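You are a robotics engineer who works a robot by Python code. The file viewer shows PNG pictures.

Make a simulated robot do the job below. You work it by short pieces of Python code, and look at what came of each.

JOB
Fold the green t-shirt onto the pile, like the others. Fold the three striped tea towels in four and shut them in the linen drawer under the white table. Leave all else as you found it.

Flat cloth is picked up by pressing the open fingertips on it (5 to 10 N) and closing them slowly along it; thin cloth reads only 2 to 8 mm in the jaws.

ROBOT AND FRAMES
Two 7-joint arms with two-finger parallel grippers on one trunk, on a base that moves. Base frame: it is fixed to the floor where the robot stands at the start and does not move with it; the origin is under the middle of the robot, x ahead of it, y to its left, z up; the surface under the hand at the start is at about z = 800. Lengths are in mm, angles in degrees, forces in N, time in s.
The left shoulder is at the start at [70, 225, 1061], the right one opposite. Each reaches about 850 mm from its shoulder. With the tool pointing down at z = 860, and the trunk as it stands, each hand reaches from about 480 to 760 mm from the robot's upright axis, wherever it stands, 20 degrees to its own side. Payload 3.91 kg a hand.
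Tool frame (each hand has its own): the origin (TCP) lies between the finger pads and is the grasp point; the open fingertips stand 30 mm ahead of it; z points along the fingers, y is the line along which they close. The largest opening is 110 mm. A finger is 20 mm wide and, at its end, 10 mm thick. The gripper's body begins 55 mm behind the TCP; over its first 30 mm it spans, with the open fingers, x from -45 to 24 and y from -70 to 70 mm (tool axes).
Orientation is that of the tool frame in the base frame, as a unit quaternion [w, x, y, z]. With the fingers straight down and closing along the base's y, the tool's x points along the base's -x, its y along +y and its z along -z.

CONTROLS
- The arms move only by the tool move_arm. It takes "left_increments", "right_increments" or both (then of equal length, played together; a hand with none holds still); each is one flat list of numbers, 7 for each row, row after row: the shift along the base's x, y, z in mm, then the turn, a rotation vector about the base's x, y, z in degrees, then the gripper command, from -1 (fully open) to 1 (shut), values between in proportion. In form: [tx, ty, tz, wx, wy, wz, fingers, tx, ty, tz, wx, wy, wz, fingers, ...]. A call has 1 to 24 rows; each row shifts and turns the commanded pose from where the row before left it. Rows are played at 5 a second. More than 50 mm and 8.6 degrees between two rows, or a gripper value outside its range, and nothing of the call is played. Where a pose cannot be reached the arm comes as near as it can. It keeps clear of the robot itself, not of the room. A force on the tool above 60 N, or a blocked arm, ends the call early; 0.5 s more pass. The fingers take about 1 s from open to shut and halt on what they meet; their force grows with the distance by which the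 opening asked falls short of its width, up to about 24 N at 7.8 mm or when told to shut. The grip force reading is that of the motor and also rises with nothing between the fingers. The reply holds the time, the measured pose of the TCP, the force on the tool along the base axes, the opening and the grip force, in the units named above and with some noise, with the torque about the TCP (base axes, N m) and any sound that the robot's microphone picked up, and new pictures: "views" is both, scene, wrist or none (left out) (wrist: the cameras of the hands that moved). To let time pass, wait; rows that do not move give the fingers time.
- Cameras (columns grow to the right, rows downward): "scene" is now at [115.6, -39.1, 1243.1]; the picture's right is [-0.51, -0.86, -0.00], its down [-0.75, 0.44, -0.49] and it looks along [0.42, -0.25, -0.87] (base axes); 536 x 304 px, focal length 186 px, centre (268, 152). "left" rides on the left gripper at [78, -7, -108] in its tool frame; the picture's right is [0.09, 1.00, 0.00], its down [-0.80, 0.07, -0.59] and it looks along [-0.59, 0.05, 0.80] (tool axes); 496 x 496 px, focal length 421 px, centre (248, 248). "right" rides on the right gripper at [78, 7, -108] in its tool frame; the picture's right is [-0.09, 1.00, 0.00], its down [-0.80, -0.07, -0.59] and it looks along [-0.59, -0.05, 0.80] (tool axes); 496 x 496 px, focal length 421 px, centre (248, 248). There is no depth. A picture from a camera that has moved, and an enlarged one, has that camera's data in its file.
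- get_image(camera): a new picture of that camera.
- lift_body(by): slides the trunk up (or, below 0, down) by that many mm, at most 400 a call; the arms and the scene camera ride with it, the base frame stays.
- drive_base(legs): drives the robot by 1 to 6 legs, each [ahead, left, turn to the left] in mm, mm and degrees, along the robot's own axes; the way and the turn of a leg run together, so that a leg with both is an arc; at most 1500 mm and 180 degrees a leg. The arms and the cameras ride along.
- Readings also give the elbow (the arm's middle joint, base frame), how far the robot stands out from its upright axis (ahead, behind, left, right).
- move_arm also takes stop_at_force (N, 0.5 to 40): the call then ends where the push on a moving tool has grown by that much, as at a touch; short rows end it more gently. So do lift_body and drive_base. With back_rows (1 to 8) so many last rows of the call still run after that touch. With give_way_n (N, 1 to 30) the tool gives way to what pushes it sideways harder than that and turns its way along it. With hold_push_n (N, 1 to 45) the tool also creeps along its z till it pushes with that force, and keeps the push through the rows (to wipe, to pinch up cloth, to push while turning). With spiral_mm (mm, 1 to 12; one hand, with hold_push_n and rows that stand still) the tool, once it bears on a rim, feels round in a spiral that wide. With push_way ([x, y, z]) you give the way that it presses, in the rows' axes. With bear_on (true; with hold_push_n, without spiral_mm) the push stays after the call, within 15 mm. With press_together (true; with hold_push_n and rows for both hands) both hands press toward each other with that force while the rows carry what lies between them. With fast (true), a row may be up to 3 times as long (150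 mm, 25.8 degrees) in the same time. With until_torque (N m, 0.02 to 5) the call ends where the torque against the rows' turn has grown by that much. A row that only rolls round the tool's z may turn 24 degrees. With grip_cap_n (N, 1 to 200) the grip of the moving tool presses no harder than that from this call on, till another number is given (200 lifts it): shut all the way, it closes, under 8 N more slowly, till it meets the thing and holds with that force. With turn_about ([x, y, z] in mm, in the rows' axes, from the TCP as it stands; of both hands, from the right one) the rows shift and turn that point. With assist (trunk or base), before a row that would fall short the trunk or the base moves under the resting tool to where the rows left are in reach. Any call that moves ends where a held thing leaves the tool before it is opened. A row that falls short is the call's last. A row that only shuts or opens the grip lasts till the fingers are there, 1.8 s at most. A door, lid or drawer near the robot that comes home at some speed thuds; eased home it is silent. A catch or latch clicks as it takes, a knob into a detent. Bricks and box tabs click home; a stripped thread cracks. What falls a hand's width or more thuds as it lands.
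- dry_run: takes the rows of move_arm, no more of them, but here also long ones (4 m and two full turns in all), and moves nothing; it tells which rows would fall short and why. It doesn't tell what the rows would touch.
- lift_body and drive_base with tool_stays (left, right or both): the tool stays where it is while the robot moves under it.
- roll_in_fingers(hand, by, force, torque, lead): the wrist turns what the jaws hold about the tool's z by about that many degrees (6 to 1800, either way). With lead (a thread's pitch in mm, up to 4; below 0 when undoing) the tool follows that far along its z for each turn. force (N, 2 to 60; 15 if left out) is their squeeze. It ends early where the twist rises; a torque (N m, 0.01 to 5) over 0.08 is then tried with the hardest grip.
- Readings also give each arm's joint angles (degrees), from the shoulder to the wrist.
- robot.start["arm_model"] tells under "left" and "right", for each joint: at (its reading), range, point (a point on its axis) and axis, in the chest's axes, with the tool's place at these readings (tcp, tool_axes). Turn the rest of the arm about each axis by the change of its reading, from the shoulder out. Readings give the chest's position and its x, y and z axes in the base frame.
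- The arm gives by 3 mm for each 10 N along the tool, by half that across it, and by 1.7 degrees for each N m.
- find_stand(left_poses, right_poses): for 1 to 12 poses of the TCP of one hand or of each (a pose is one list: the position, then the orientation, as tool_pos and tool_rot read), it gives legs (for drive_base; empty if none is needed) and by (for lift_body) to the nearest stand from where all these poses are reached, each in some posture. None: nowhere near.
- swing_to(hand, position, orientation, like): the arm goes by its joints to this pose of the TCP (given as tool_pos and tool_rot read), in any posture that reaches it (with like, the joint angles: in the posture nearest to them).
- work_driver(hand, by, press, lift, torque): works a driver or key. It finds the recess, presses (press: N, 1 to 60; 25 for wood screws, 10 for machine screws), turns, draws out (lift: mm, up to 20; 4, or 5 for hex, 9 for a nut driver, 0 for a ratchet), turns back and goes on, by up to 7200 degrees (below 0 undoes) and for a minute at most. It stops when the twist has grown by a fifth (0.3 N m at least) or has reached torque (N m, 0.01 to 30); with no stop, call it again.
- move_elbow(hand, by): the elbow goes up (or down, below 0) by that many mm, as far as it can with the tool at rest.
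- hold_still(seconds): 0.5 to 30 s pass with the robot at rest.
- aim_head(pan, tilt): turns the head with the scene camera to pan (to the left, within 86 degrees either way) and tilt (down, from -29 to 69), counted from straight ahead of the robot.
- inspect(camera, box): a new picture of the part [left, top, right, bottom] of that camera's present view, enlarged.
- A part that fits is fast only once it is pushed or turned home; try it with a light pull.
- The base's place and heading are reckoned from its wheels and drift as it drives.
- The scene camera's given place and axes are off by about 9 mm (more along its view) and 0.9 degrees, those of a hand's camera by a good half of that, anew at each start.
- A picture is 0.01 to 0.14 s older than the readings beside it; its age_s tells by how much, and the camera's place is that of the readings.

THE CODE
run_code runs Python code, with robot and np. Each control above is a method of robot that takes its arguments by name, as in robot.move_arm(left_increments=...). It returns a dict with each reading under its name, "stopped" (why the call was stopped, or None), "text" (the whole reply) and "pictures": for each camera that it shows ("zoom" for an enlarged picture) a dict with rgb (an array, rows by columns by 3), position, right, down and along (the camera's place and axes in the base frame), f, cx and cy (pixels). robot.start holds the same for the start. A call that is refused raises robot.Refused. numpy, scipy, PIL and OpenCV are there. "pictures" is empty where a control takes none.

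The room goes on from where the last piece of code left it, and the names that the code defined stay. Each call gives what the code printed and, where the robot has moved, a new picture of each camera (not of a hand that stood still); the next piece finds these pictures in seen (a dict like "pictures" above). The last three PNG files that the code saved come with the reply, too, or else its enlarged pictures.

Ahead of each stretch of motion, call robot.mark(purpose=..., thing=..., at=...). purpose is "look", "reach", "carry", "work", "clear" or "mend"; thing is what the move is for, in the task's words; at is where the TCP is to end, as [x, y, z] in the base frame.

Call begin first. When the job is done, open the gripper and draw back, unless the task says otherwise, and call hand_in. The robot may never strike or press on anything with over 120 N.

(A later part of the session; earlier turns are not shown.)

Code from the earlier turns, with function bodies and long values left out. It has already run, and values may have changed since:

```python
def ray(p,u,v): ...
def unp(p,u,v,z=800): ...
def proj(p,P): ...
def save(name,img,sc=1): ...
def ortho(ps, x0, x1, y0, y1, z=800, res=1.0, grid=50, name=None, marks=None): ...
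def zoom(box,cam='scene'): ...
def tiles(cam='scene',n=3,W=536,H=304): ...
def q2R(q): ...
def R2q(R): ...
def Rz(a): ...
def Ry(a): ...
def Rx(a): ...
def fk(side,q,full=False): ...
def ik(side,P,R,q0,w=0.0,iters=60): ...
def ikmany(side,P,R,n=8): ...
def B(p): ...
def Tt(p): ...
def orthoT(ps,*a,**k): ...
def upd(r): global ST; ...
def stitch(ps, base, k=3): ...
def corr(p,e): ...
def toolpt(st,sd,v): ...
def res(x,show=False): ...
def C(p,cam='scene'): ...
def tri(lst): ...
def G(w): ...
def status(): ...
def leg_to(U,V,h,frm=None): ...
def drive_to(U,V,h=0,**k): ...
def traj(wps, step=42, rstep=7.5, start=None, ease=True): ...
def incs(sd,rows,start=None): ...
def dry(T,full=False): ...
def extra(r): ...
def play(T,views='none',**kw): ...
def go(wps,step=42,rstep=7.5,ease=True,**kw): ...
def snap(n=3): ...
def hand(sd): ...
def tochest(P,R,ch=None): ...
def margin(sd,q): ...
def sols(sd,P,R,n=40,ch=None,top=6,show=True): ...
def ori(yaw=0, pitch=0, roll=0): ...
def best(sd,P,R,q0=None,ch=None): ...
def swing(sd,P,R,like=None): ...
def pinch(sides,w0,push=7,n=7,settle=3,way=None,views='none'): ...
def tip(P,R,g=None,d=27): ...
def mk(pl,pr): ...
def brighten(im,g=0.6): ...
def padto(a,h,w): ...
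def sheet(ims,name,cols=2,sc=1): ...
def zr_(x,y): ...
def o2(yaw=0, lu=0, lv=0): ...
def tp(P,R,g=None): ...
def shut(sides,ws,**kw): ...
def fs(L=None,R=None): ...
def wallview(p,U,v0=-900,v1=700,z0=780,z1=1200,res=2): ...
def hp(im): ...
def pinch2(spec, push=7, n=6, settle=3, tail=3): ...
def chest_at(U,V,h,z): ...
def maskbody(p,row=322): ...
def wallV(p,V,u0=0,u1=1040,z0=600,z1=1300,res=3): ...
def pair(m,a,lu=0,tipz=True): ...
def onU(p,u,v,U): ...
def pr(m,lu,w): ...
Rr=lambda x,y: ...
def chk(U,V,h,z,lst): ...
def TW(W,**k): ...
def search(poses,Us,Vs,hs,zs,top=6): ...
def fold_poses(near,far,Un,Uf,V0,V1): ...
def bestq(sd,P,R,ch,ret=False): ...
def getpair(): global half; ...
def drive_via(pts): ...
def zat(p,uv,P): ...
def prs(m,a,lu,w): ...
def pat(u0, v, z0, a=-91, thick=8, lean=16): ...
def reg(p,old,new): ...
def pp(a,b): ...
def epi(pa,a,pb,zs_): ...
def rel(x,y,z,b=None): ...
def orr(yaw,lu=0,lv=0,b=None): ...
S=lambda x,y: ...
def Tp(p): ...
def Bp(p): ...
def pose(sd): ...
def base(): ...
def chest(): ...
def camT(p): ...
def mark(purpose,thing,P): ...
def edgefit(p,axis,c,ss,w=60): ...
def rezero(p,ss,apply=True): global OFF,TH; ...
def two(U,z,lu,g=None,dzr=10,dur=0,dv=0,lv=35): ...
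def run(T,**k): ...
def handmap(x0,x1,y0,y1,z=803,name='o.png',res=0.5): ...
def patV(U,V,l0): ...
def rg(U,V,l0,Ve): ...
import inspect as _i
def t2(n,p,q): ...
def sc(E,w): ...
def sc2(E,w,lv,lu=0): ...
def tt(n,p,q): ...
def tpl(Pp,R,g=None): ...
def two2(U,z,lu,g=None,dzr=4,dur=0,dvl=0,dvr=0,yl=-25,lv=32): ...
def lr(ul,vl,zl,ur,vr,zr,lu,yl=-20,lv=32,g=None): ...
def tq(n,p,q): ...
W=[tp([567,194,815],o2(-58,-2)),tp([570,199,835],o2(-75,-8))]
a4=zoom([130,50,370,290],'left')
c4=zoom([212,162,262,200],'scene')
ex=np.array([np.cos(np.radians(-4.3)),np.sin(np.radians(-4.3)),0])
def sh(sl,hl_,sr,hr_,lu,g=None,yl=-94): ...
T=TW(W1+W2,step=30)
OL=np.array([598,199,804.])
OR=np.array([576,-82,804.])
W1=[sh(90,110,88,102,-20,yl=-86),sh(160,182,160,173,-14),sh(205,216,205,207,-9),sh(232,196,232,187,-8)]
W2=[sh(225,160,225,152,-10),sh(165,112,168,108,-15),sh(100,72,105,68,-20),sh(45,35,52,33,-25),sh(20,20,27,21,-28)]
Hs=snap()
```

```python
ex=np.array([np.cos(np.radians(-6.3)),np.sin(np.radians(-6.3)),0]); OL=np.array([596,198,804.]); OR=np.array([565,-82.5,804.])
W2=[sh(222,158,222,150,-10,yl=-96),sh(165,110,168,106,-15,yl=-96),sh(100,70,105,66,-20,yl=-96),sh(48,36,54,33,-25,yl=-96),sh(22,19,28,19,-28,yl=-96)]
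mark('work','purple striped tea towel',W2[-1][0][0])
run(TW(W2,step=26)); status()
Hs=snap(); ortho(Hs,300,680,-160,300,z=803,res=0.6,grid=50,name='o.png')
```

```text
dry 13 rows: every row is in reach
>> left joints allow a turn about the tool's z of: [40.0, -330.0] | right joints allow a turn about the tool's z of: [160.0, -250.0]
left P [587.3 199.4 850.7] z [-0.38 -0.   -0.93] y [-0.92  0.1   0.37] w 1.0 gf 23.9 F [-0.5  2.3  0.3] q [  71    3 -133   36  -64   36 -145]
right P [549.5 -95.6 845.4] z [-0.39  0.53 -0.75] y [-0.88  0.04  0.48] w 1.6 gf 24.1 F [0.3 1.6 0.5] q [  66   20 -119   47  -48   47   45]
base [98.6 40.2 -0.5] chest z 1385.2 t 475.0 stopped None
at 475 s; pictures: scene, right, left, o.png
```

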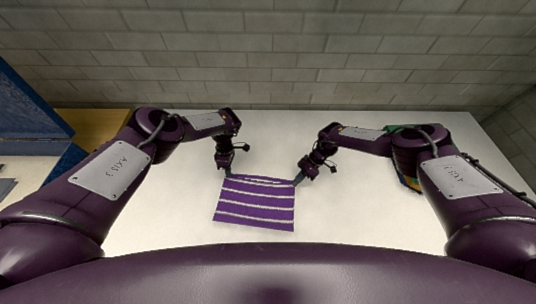

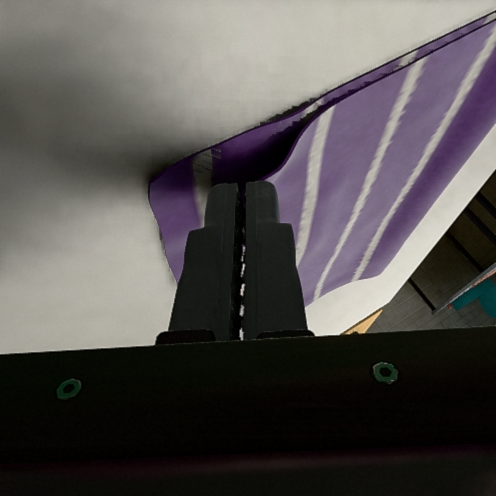

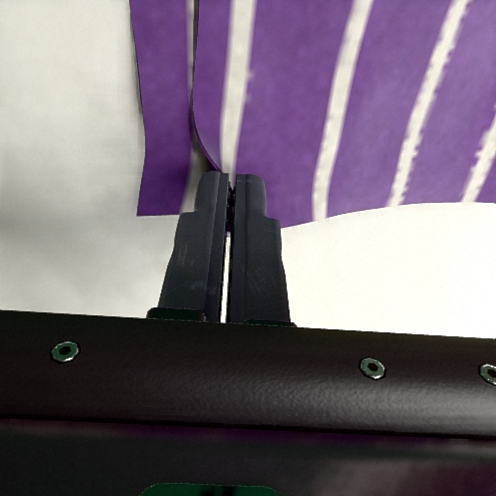

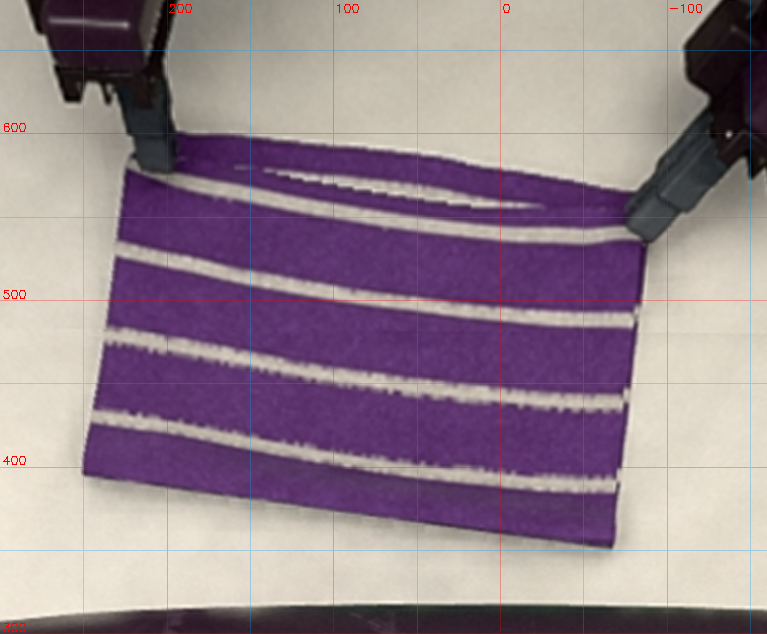

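```python
hl=hand('left'); hr=hand('right')
print('D',unp(hl,137,216,801),'X',unp(hr,149,183,801))
for p in [(320,221),(395,206),(468,203)]: print('top stripe end',unp(hl,*p,805))
print(unp(hl,186,213,801))
handmap(470,650,-130,270,z=802,res=0.4)
```

```text
D [610.  211.1 801. ] X [562.1 -91.6 801. ]
top stripe end [525.2 233.1 805. ]
top stripe end [480.  235.5 805. ]
top stripe end [426.2 246.5 805. ]
[589.9 214.7 801. ]
at 475 s; pictures: o.png
```

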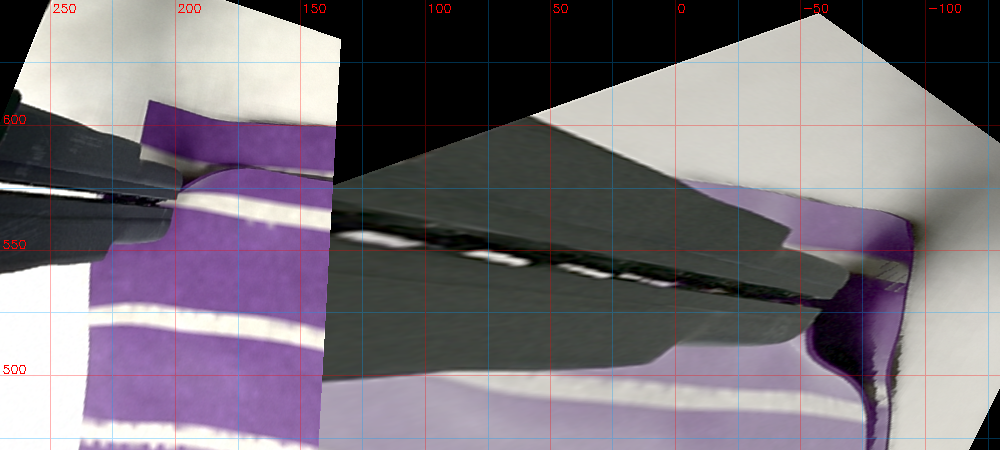

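```python
def lr2(l,r_,lu,g=None): return tp(l,o2(-98,lu*0.8),g),tp(r_,o2(-95,lu,32),g)
W=[lr2([592,197,836],[547,-81,838],-29),lr2([604,195.5,828],[554,-82,831],-30),lr2([607,195,812],[555,-82,817],-30)]
mark('work','purple striped tea towel',W[-1][0][0])
run(TW(W,step=12)); status()
Hs=snap(); ortho(Hs,320,680,-140,300,z=803,res=0.5,grid=50,name='o.png')
```

```text
dry 6 rows: left hand would fall short: row 3, 4, 5 (row 3: joint 3 at its end (1 is at the shoulder); short by 3.0 mm and 0.0 degrees; another posture of the arm reaches the last pose; with assist the robot looks for a place from which the rows are in reach)
Traceback (most recent call last):
  File "code178", line 4, in <module>
    run(TW(W,step=12)); status()
    ~~~^^^^^^^^^^^^^^^
  File "code115", line 3, in run
    if 'every row' not in d['text']: raise RuntimeError('not in reach')
                                     ^^^^^^^^^^^^^^^^^^^^^^^^^^^^^^^^^^
RuntimeError: not in reach
at 475 s; pictures: scene
```

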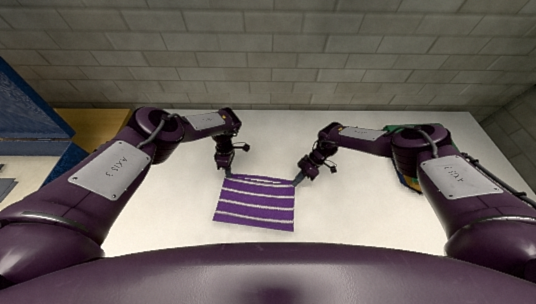

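```python
def lr2(l,r_,lul,lur,g=None): return tp(l,o2(-98,lul),g),tp(r_,o2(-95,lur,32),g)
W=[lr2([592,197,836],[547,-81,838],-17,-29),lr2([604,195.5,828],[554,-82,831],-12,-30),lr2([607,195,812],[555,-82,817],-10,-30)]
mark('work','purple striped tea towel',W[-1][0][0])
run(TW(W,step=12)); status()
Hs=snap(); ortho(Hs,320,680,-140,300,z=803,res=0.5,grid=50,name='o.png')
```

```text
dry 6 rows: every row is in reach
>> left joints allow a turn about the tool's z of: [40.0, -360.0] | right joints allow a turn about the tool's z of: [130.0, -250.0]
left P [610.5 196.2 841.8] z [-0.18  0.01 -0.98] y [-0.97  0.14  0.18] w 1.0 gf 24.2 F [0.5 0.5 1.2] q [  73   10 -128   49  -55   19 -141]
right P [566.9 -98.2 838.9] z [-0.42  0.53 -0.74] y [-0.84  0.08  0.53] w 1.6 gf 24.3 F [0.9 0.9 0.4] q [  64   12 -125   33  -48   58   47]
base [98.6 40.2 -0.5] chest z 1385.2 t 477.3 stopped None
at 477 s; pictures: scene, right, left, o.png
```

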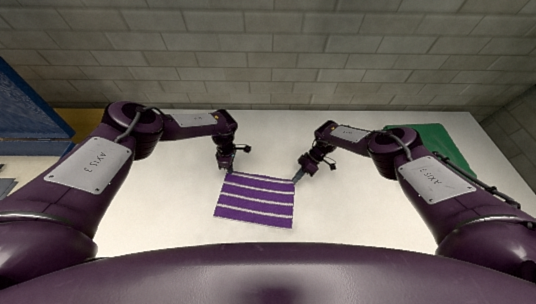

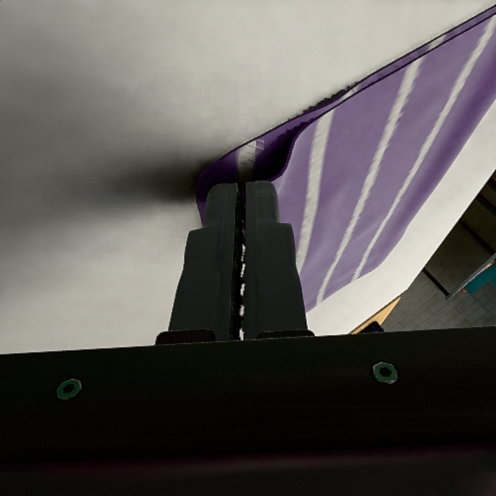

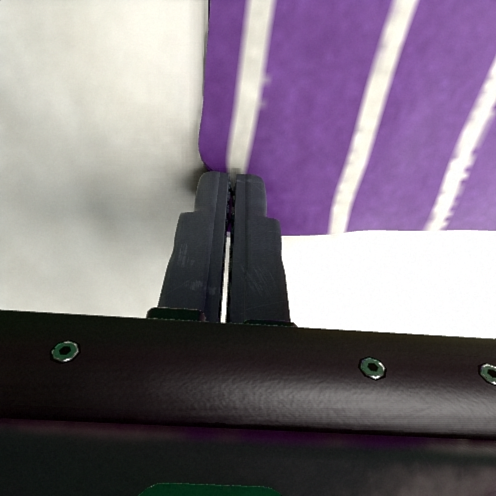

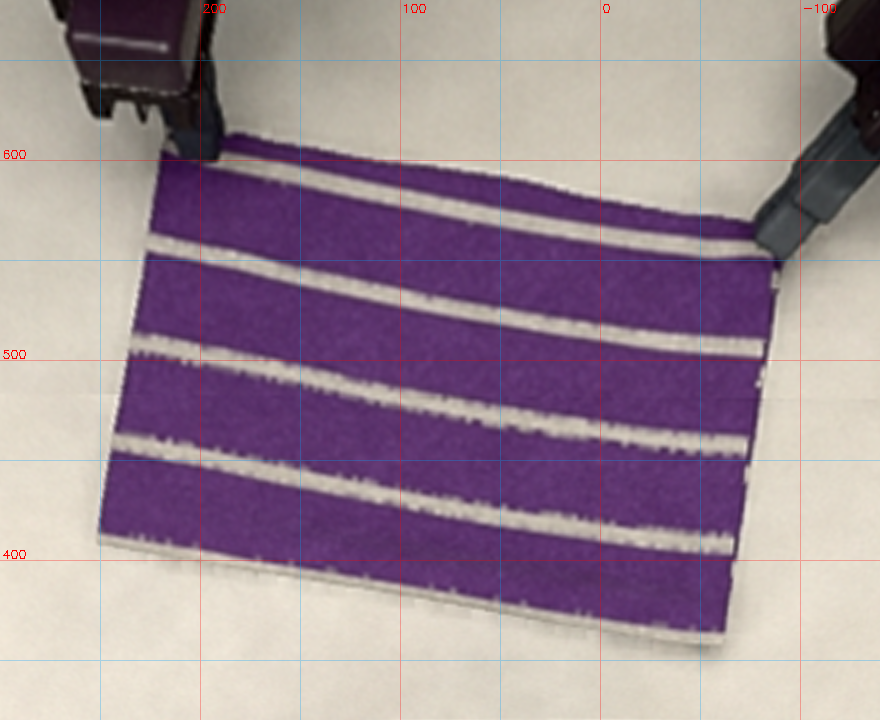

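```python
W=[lr2([608,195,810],[556,-83,815],-10,-30,G(16)),lr2([611,195,811],[560,-86,813],-9,-29,G(20)),lr2([620,194,812],[574,-94,811],-8,-27,G(20)),lr2([630,193,822],[588,-100,820],-6,-24,G(22))]
Rf=o2(-9.5,0,-2)
WL=[w[0] for w in W]+[tp([600,215,880],o2(-75,0),G(30))]
WR=[w[1] for w in W]+[tp([590,-70,885],o2(-75,-8,20),G(30))]
mark('clear','purple striped tea towel',WL[-1][0])
run(traj({'left':WL[:1],'right':WR[:1]},step=10)); shut(['left','right'],[18])
run(traj({'left':WL[1:],'right':WR[1:]},step=18,rstep=7)); status()
Hs=snap(); ortho(Hs,320,680,-140,300,z=803,res=0.5,grid=50,name='o.png')
```

```text
dry 1 rows: every row is in reach
>> left joints allow a turn about the tool's z of: [40.0, -360.0] | right joints allow a turn about the tool's z of: [130.0, -250.0]
>> left joints allow a turn about the tool's z of: [40.0, -360.0] | right joints allow a turn about the tool's z of: [130.0, -250.0]
dry 9 rows: every row is in reach
>> left joints allow a turn about the tool's z of: [70.0, -310.0] | right joints allow a turn about the tool's z of: [160.0, -220.0]
left P [600.5 215.6 909.3] z [ 0.  0. -1.] y [-0.97 -0.26 -0.  ] w 30.1 gf 0.0 F [-0.4 -0.5  0. ] q [  81   29 -118   79  -57   -2 -114]
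right P [594.  -80.3 913.5] z [-0.13  0.34 -0.93] y [-0.97 -0.24  0.05] w 29.8 gf 0.0 F [-0.9  1.8  0.1] q [  79   29 -117   74  -46   18   35]
base [98.6 40.2 -0.5] chest z 1385.1 t 482.2 stopped None
at 482 s; pictures: scene, right, left, o.png
```

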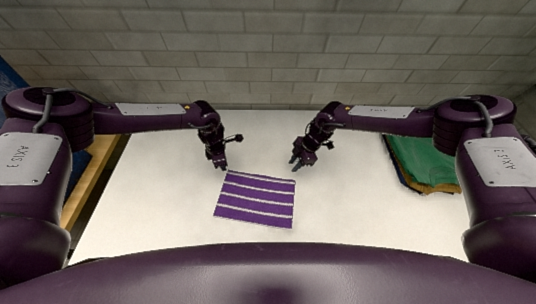

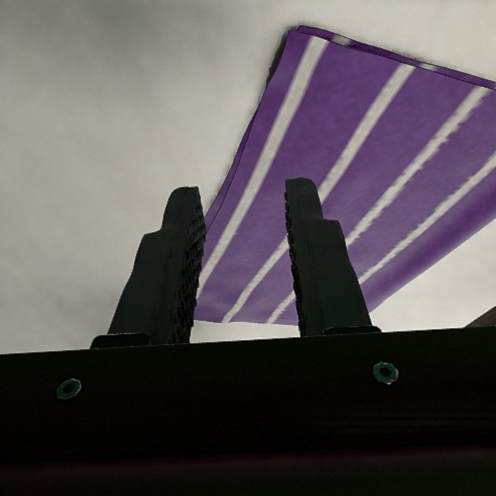

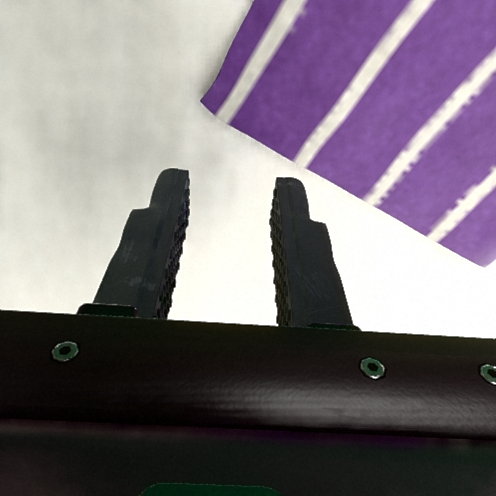

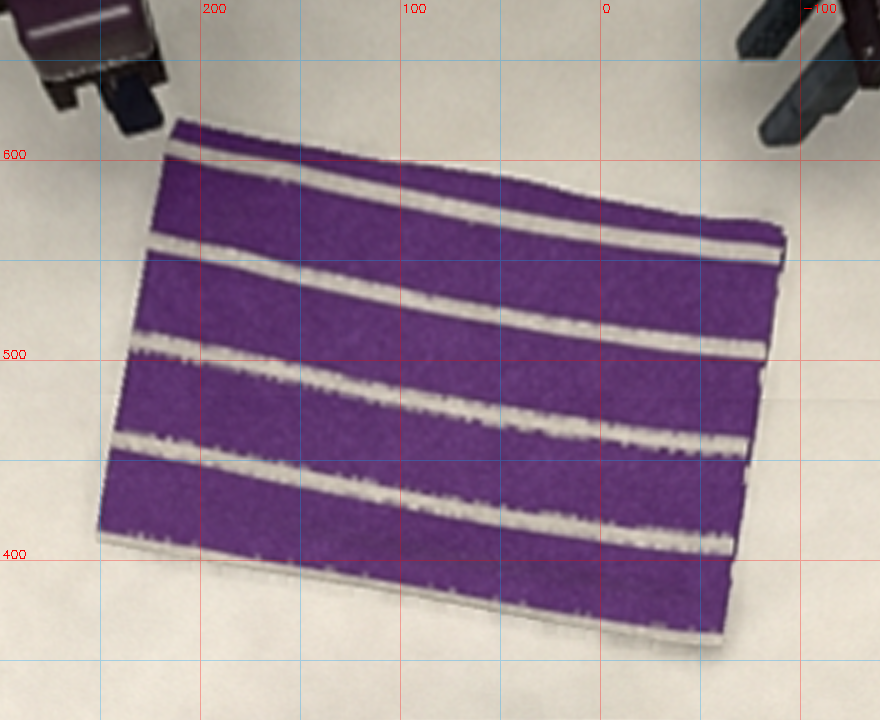

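```python
F_=np.array([409,251,0.]); ya=-10.5; ex=np.array([np.cos(np.radians(ya)),np.sin(np.radians(ya)),0]); ey=np.array([-ex[1],ex[0],0])
def fp(x,y,z,lv=0,g=None,lu=0):
    # towel frame: x along the left edge from the fold, y to the left; lv leans the fingers to the left
    return tp(F_+x*ex+y*ey+[0,0,z],Rz(ya)@o2(0,lu,lv),g)
xl,xr=23,194
WL=[fp(xl+40,-12,872,-2,G(40)),fp(xl,-14,835,-3,G(40)),fp(xl,-14,803,-3,G(40)),fp(xl,-30,803,-3),fp(xl,-60,868,0)]
WR=[fp(xr,-90,880,-2,G(40)),fp(xr,-14,835,-3,G(40)),fp(xr,-14,803,-3,G(40)),fp(xr,-30,803,-3),fp(xr,-60,868,0)]
T=traj({'left':WL,'right':WR},step=38); d=dry(T)
WL2=WL+[fp(xl,-160,868,5),fp(xl,-285,812,15)]; WR2=WR+[fp(xr,-160,868,5),fp(xr,-285,812,15)]
T=traj({'left':WL2,'right':WR2},step=45,rstep=8.4); print(len(T['left']))
try: d=dry(T)
except Exception as ex_: print(ex_)
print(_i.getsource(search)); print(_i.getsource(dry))
```

```text
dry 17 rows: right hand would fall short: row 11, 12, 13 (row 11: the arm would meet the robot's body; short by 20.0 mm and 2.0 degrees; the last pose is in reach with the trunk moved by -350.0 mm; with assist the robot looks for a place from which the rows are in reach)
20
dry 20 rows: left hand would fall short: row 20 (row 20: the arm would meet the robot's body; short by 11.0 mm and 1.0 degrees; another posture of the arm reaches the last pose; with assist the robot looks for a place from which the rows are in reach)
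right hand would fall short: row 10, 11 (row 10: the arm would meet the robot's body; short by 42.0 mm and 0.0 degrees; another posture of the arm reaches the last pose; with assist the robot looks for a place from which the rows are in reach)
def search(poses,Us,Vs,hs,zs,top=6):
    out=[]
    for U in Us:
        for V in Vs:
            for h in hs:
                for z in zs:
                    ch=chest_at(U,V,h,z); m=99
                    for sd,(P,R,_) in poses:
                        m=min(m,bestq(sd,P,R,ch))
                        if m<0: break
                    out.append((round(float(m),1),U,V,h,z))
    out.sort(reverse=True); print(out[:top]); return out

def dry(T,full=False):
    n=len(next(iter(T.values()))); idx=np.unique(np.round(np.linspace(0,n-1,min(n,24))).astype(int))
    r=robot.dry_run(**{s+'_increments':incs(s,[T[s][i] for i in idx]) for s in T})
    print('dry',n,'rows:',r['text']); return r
at 482 s; pictures: scene
```

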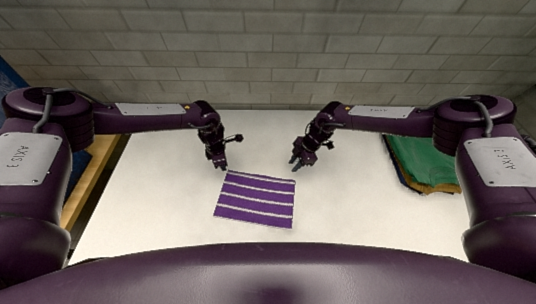

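```python
mark('reach','purple striped tea towel',[504,385,909])
r=drive_to(70,80,15.5); status()
Hs=snap(); ortho(Hs,320,680,-140,300,z=803,res=0.5,grid=50,name='o.png')
```

```text
left P [503.5 388.  909.5] z [ 0.  0. -1.] y [-0.86 -0.52 -0.  ] w 30.1 gf 0.0 F [-0.9 -0.2  0.2] q [  81   29 -118   79  -57   -2 -114]
right P [578.9 101.8 913.9] z [-0.22  0.29 -0.93] y [-0.87 -0.5   0.05] w 29.8 gf 0.2 F [-0.2  0.5  1.5] q [  79   29 -117   74  -46   18   35]
base [65.2 79.9 15.4] chest z 1385.2 t 484.1 stopped None
at 484 s; pictures: scene, right, left, o.png
```

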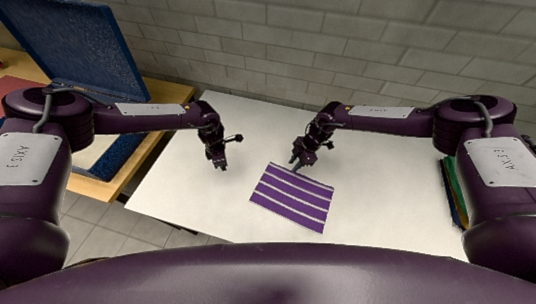

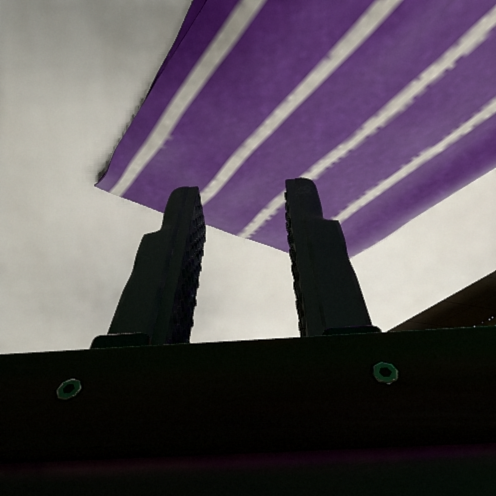

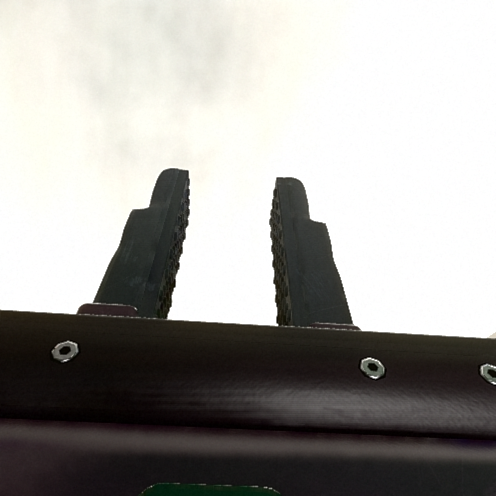

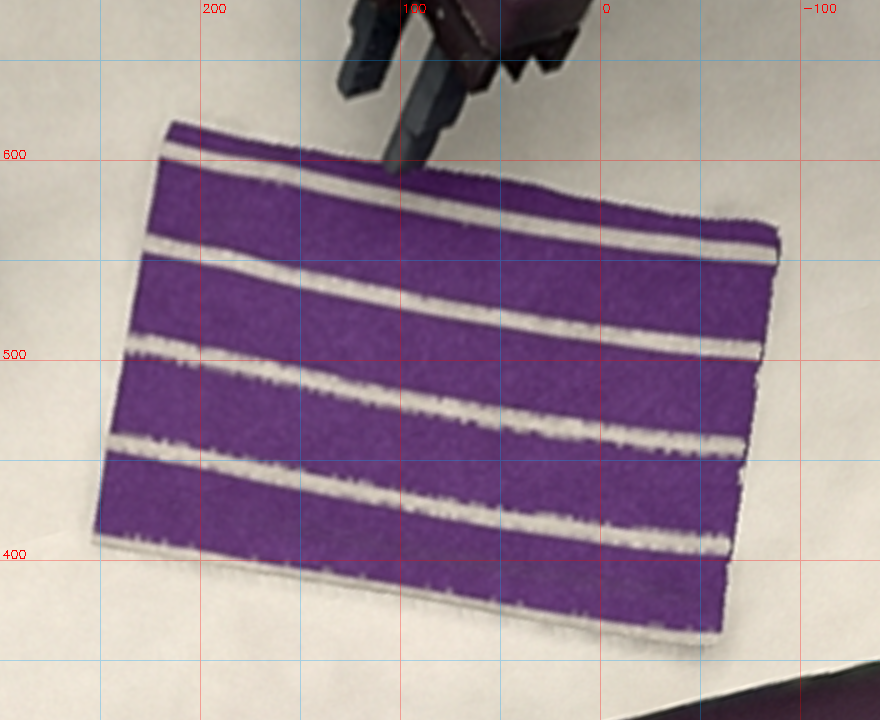

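```python
F_=np.array([408,253,0.])
WL=[fp(xl+15,35,862,-2,G(40)),fp(xl,-14,832,-3,G(40))]
WR=[fp(xr+2,-45,864,-2,G(40)),fp(xr,-14,832,-3,G(40))]
WL[0]=(WL[0][0],o2(-25,0,-1),G(40)); WR[0]=(WR[0][0],o2(-25,-3,3),G(40))
mark('reach','purple striped tea towel',WL[-1][0])
run(traj({'left':WL,'right':WR},step=34,rstep=8)); status()
hl,hr=handmap(370,660,150,310,z=802,res=0.4)
a4=zoom([110,40,370,300],'left'); b4=zoom([110,40,370,300],'right')
sheet([brighten(a4['rgb'],0.7),brighten(b4['rgb'],0.55)],'za.png',2,1.4)
```

```text
dry 8 rows: every row is in reach
>> left joints allow a turn about the tool's z of: [140.0, -360.0] | right joints allow a turn about the tool's z of: [290.0, -180.0]
left P [428.2 236.5 861.8] z [-0.01 -0.05 -1.  ] y [-0.18 -0.98  0.05] w 39.0 gf 0.0 F [0.  3.4 0. ] q [  64   21 -107   86  -60  -20  -54]
right P [597.  205.1 862.4] z [-0.01 -0.05 -1.  ] y [-0.18 -0.98  0.05] w 38.7 gf 0.0 F [0.3 1.3 0.7] q [  72  -11 -130   34  -56   16   -8]
base [65.2 79.9 15.4] chest z 1385.0 t 486.8 stopped None
tile 496 496
at 487 s; pictures: scene, right, left, o.png, za.png
```

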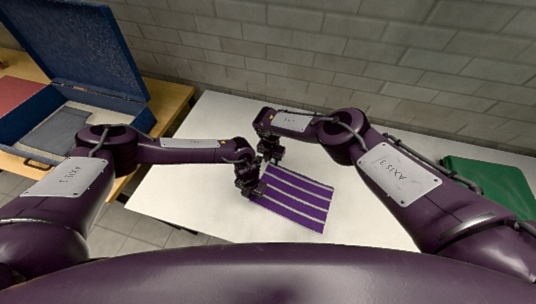

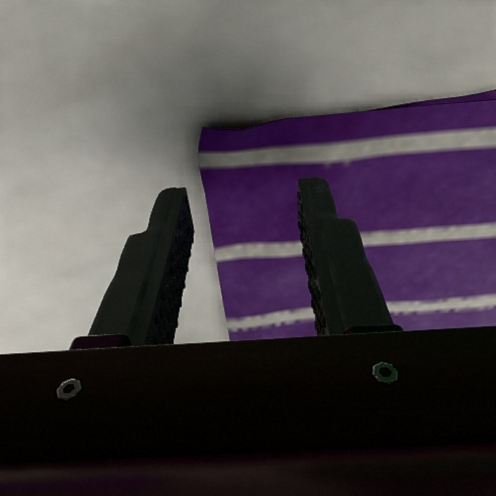

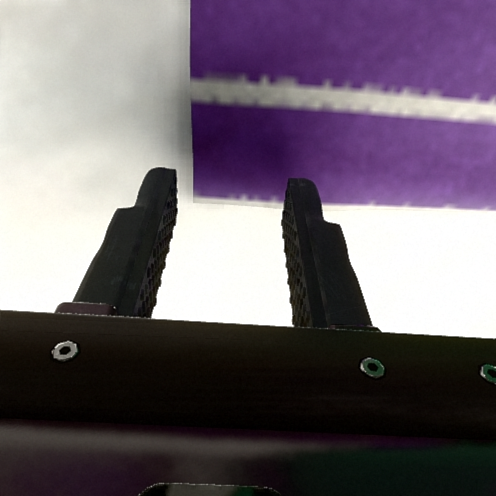

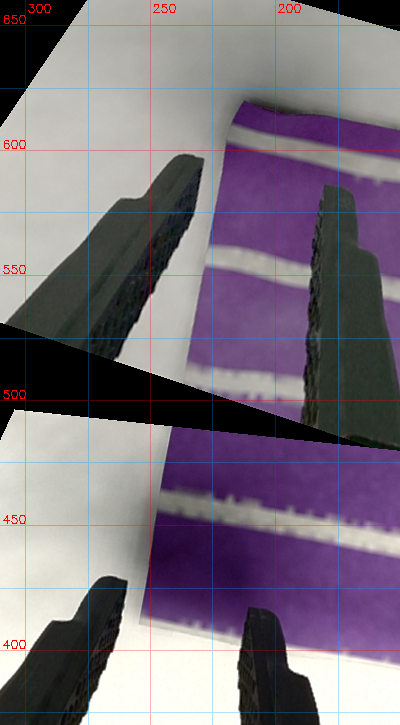

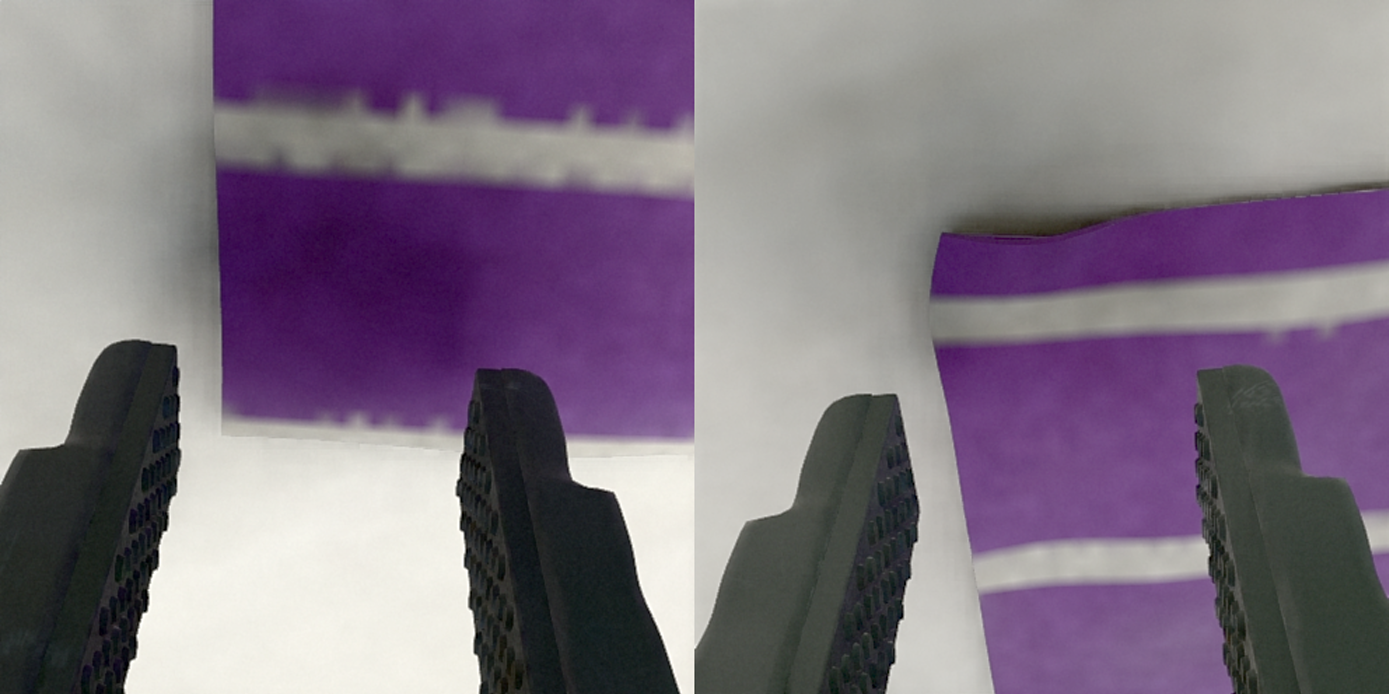

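```python
F_=np.array([409,254.5,0.]); xl,xr=22,192.5
wl=fp(xl,-16,803.5,-4.3,G(42)); wr=fp(xr,-16,803.5,-4.3,G(42))
mark('reach','purple striped tea towel',wl[0])
run(traj({'left':[wl],'right':[wr]},step=14))
r=pinch2({'left':(42,-14*ey),'right':(42,-14*ey)},push=7,n=6); status()
a4=zoom([150,80,330,300],'left'); b4=zoom([150,80,330,300],'right')
sheet([brighten(a4['rgb'],0.6),brighten(b4['rgb'],0.5)],'za.png',2,1.6)
```

```text
dry 4 rows: right hand would fall short: row 3, 4 (row 3: the arm would meet the robot's body; short by 4.0 mm and 0.0 degrees; another posture of the arm reaches the last pose; with assist the robot looks for a place from which the rows are in reach)
Traceback (most recent call last):
  File "code184", line 4, in <module>
    run(traj({'left':[wl],'right':[wr]},step=14))
    ~~~^^^^^^^^^^^^^^^^^^^^^^^^^^^^^^^^^^^^^^^^^^
  File "code115", line 3, in run
    if 'every row' not in d['text']: raise RuntimeError('not in reach')
                                     ^^^^^^^^^^^^^^^^^^^^^^^^^^^^^^^^^^
RuntimeError: not in reach
at 487 s; pictures: scene
```

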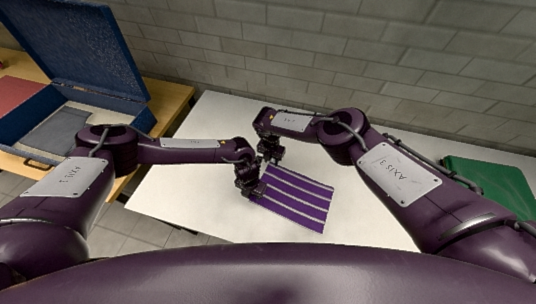

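```python
wl=fp(xl,-16,832,-4.3,G(42)); wr=fp(xr,-16,832,-4.3,G(42),lu=1)
mark('reach','purple striped tea towel',wl[0]-[0,0,28])
run(traj({'left':[wl],'right':[wr]},step=14))
r=upd(robot.lift_body(by=-27)); status()
```

```text
dry 1 rows: every row is in reach
>> left joints allow a turn about the tool's z of: [140.0, -360.0] | right joints allow a turn about the tool's z of: [290.0, -180.0]
left P [427.8 237.5 836. ] z [-0.01 -0.08 -1.  ] y [-0.18 -0.98  0.08] w 42.2 gf 0.1 F [ 1.1  1.6 -0.9] q [  64   22 -107   86  -58  -19  -54]
right P [594.8 206.7 835.5] z [ 0.   -0.07 -1.  ] y [-0.18 -0.98  0.07] w 41.6 gf 0.1 F [-0.5  0.6 -0.2] q [  71  -12 -129   32  -58   15   -9]
base [65.2 79.9 15.4] chest z 1359.1 t 488.6 stopped None
at 489 s; pictures: scene, right, left
```

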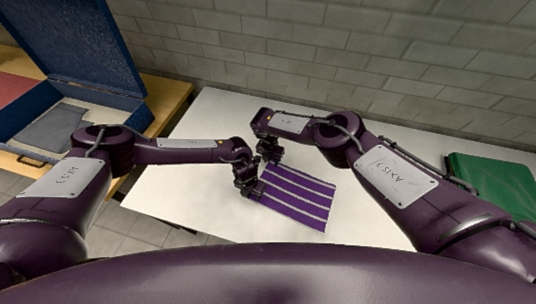

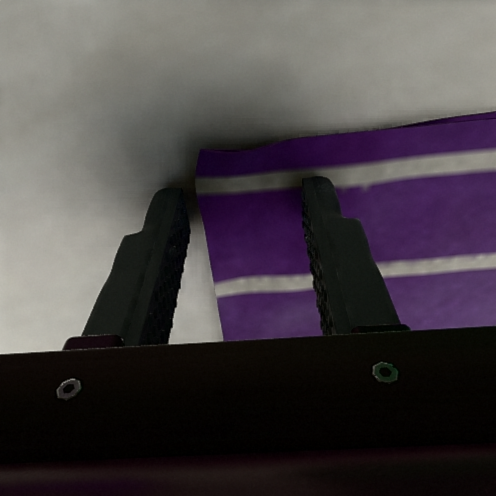

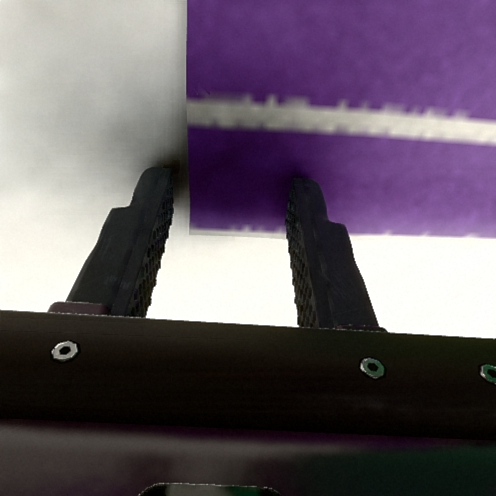

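```python
r=pinch2({'left':(42,-14*ey),'right':(42,-14*ey)},push=7,n=6,settle=4); status()
a4=zoom([150,80,330,300],'left'); b4=zoom([150,80,330,300],'right')
sheet([brighten(a4['rgb'],0.6),brighten(b4['rgb'],0.5)],'za.png',2,1.6)
```

```text
>> left joints allow a turn about the tool's z of: [140.0, -360.0] | right joints allow a turn about the tool's z of: [300.0, -180.0]
left P [426.3 223.3 832.1] z [-0.   -0.08 -1.  ] y [-0.18 -0.98  0.08] w 1.9 gf 22.6 F [0.5 1.9 6.2] q [  64   20 -107   86  -58  -20  -54]
right P [592.2 192.7 831.8] z [ 0.   -0.07 -1.  ] y [-0.18 -0.98  0.07] w 8.0 gf 3.2 F [1.1 0.7 6.8] q [  72   -8 -127   38  -58   12   -8]
base [65.2 79.9 15.4] chest z 1359.1 t 491.5 stopped None
tile 496 496
at 492 s; pictures: scene, right, left, za.png
```

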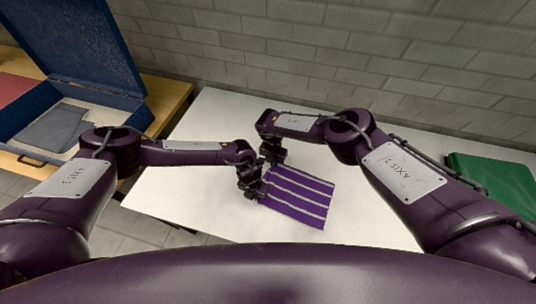

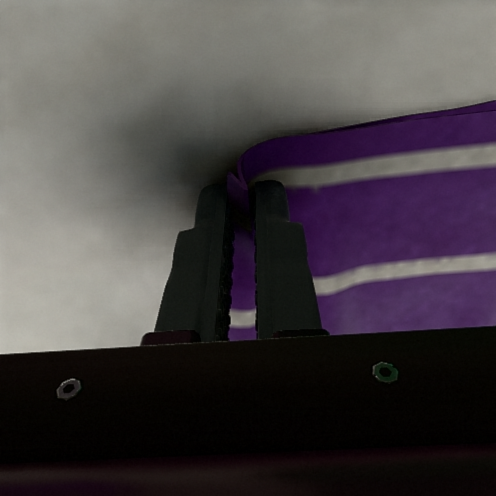

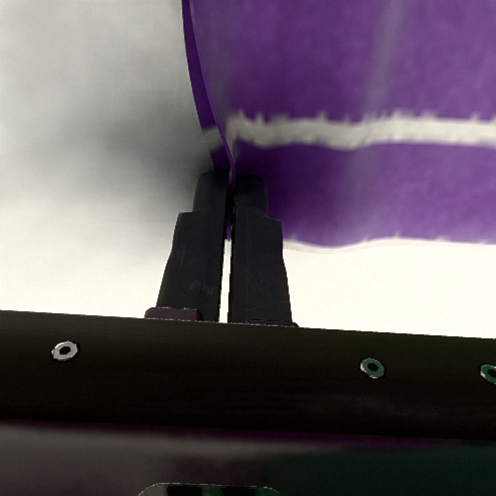

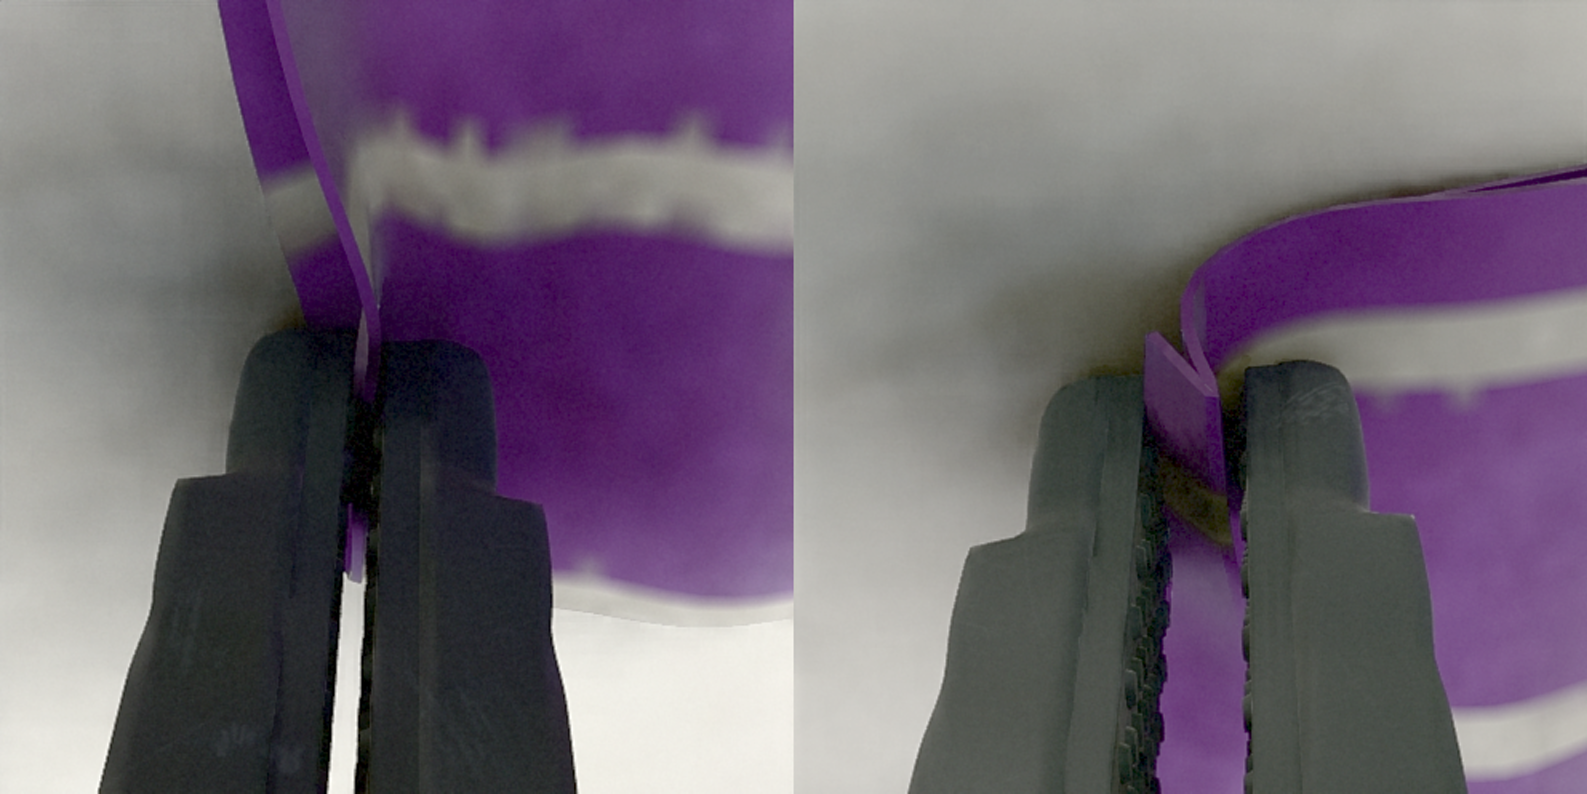

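```python
mark('work','purple striped tea towel',fp(xl,-45,835)[0])
rows=[0,0,1.2,0,0,0,1]*3+[0,0,0,0,0,0,1]*2
r=upd(robot.move_arm(left_increments=rows,right_increments=rows,views='none')); status()
a4=zoom([150,80,330,300],'left'); b4=zoom([150,80,330,300],'right')
sheet([brighten(a4['rgb'],0.6),brighten(b4['rgb'],0.5)],'za.png',2,1.6)
```

```text
left P [425.1 223.2 833. ] z [-0.01 -0.08 -1.  ] y [-0.18 -0.98  0.08] w 1.9 gf 22.3 F [-0.7  0.2  0.7] q [  64   20 -107   86  -58  -20  -54]
right P [592.6 192.3 833. ] z [ 0.   -0.07 -1.  ] y [-0.18 -0.98  0.07] w 3.8 gf 21.9 F [0.3 0.  1.6] q [  71   -8 -123   37  -60    9  -11]
base [65.2 79.9 15.4] chest z 1358.5 t 493.8 stopped None
tile 496 496
at 494 s; pictures: scene, right, za.png
```

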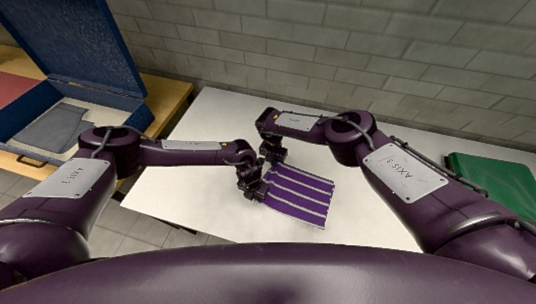

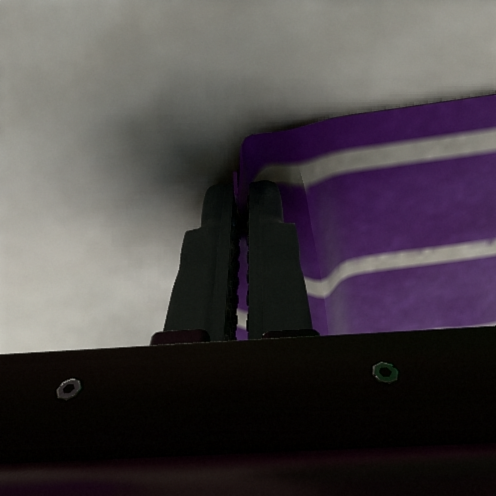

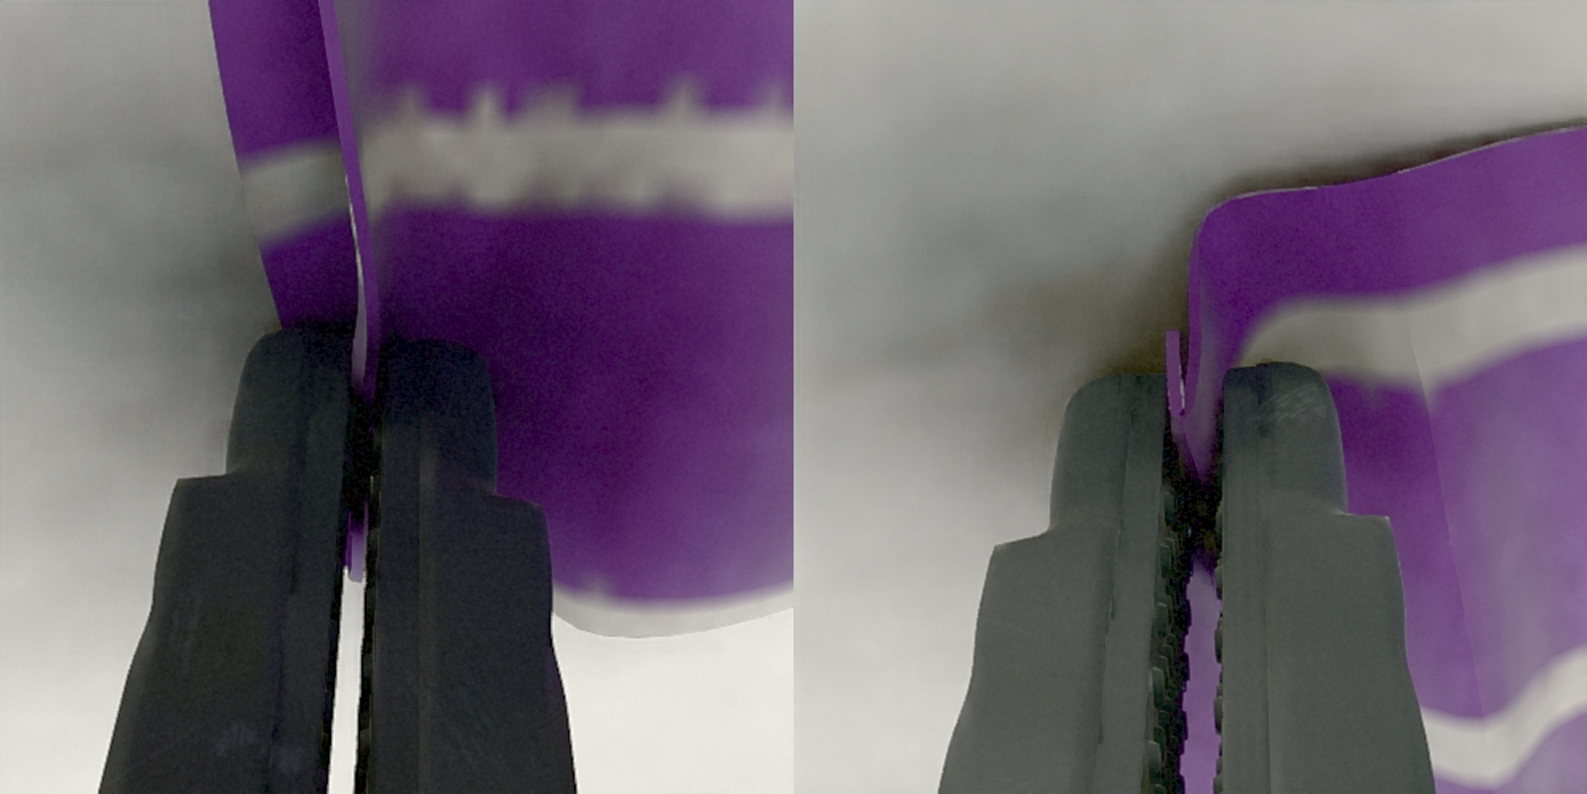

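```python
WL=[fp(xl,-36,822,-3),fp(xl,-60,856,0),fp(xl,-100,872,4)]
WR=[fp(xr,-36,822,-3,lu=1),fp(xr,-60,856,0),fp(xr,-100,872,4)]
mark('work','purple striped tea towel',WL[-1][0])
run(traj({'left':WL,'right':WR},step=20)); status()
Hs=snap(); ortho(Hs,320,680,-140,300,z=803,res=0.6,grid=50,name='o.png')
```

```text
dry 7 rows: every row is in reach
>> left joints allow a turn about the tool's z of: [160.0, -200.0] | right joints allow a turn about the tool's z of: [200.0, -180.0]
left P [413.1 149.2 902.3] z [ 0.01  0.07 -1.  ] y [-0.19 -0.98 -0.07] w 1.9 gf 22.4 F [ 0.4  2.1 -0.5] q [  74    4 -110   91  -73  -19  -28]
right P [580.1 117.6 901.5] z [ 0.01  0.07 -1.  ] y [-0.19 -0.98 -0.07] w 3.8 gf 21.8 F [-0.7  2.1 -0.1] q [  81   22 -115   80  -57   -3   -6]
base [65.2 79.9 15.4] chest z 1358.4 t 496.4 stopped None
at 496 s; pictures: scene, right, left, o.png
```

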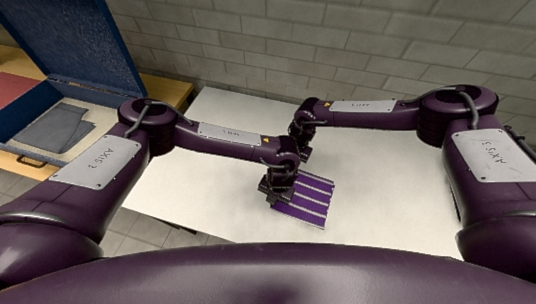

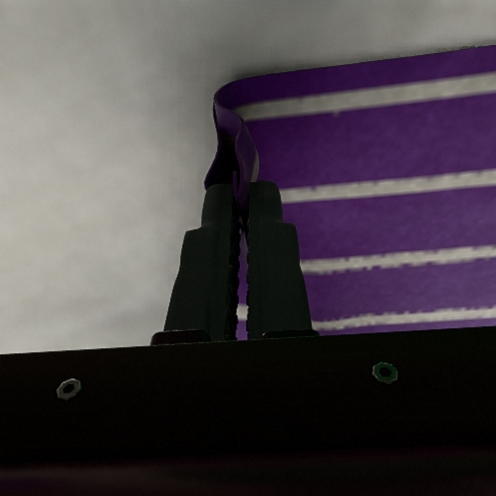

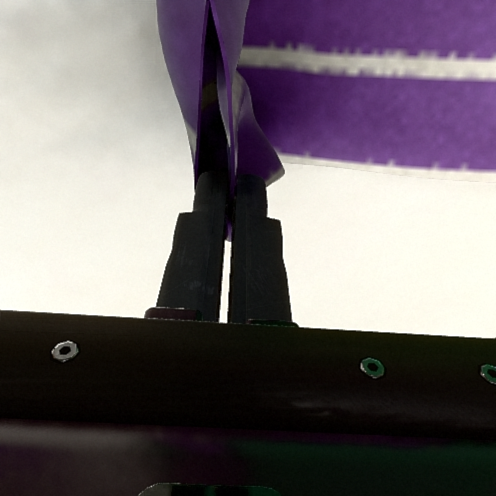

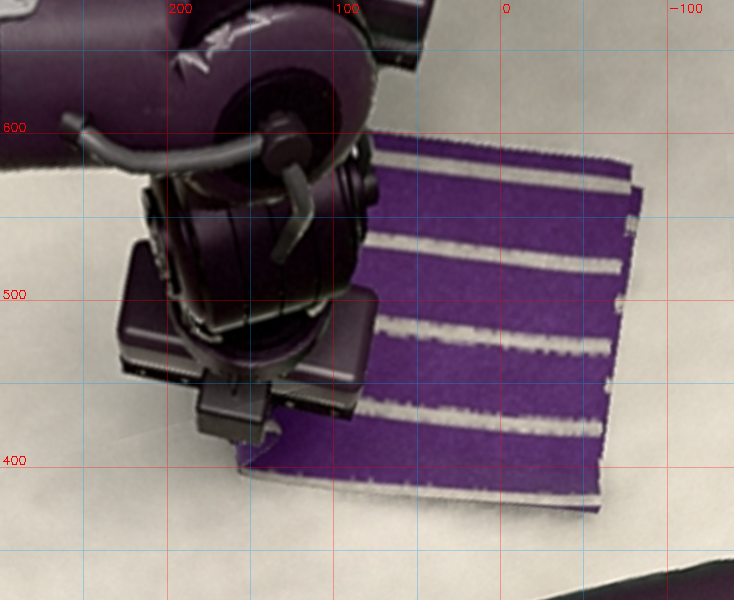

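```python
b=base()
mark('work','purple striped tea towel',[401,33,902])
r=drive_to(b[0]-10,b[1]-116,b[2]+1); status()
Hs=snap(); ortho(Hs,320,680,-160,240,z=803,res=0.6,grid=50,name='o.png')
```

```text
left P [403.5  36.4 902.3] z [ 0.01  0.07 -1.  ] y [-0.17 -0.98 -0.07] w 1.9 gf 22.3 F [ 0.2  1.3 -0.5] q [  74    4 -110   91  -73  -19  -28]
right P [571.2   8.7 901.1] z [ 0.01  0.07 -1.  ] y [-0.17 -0.98 -0.07] w 3.8 gf 22.0 F [ 0.2  1.4 -0.6] q [  81   22 -115   79  -57   -3   -6]
base [ 60.1 -39.5  16.7] chest z 1358.4 t 498.3 stopped None
at 499 s; pictures: scene, right, left, o.png
```

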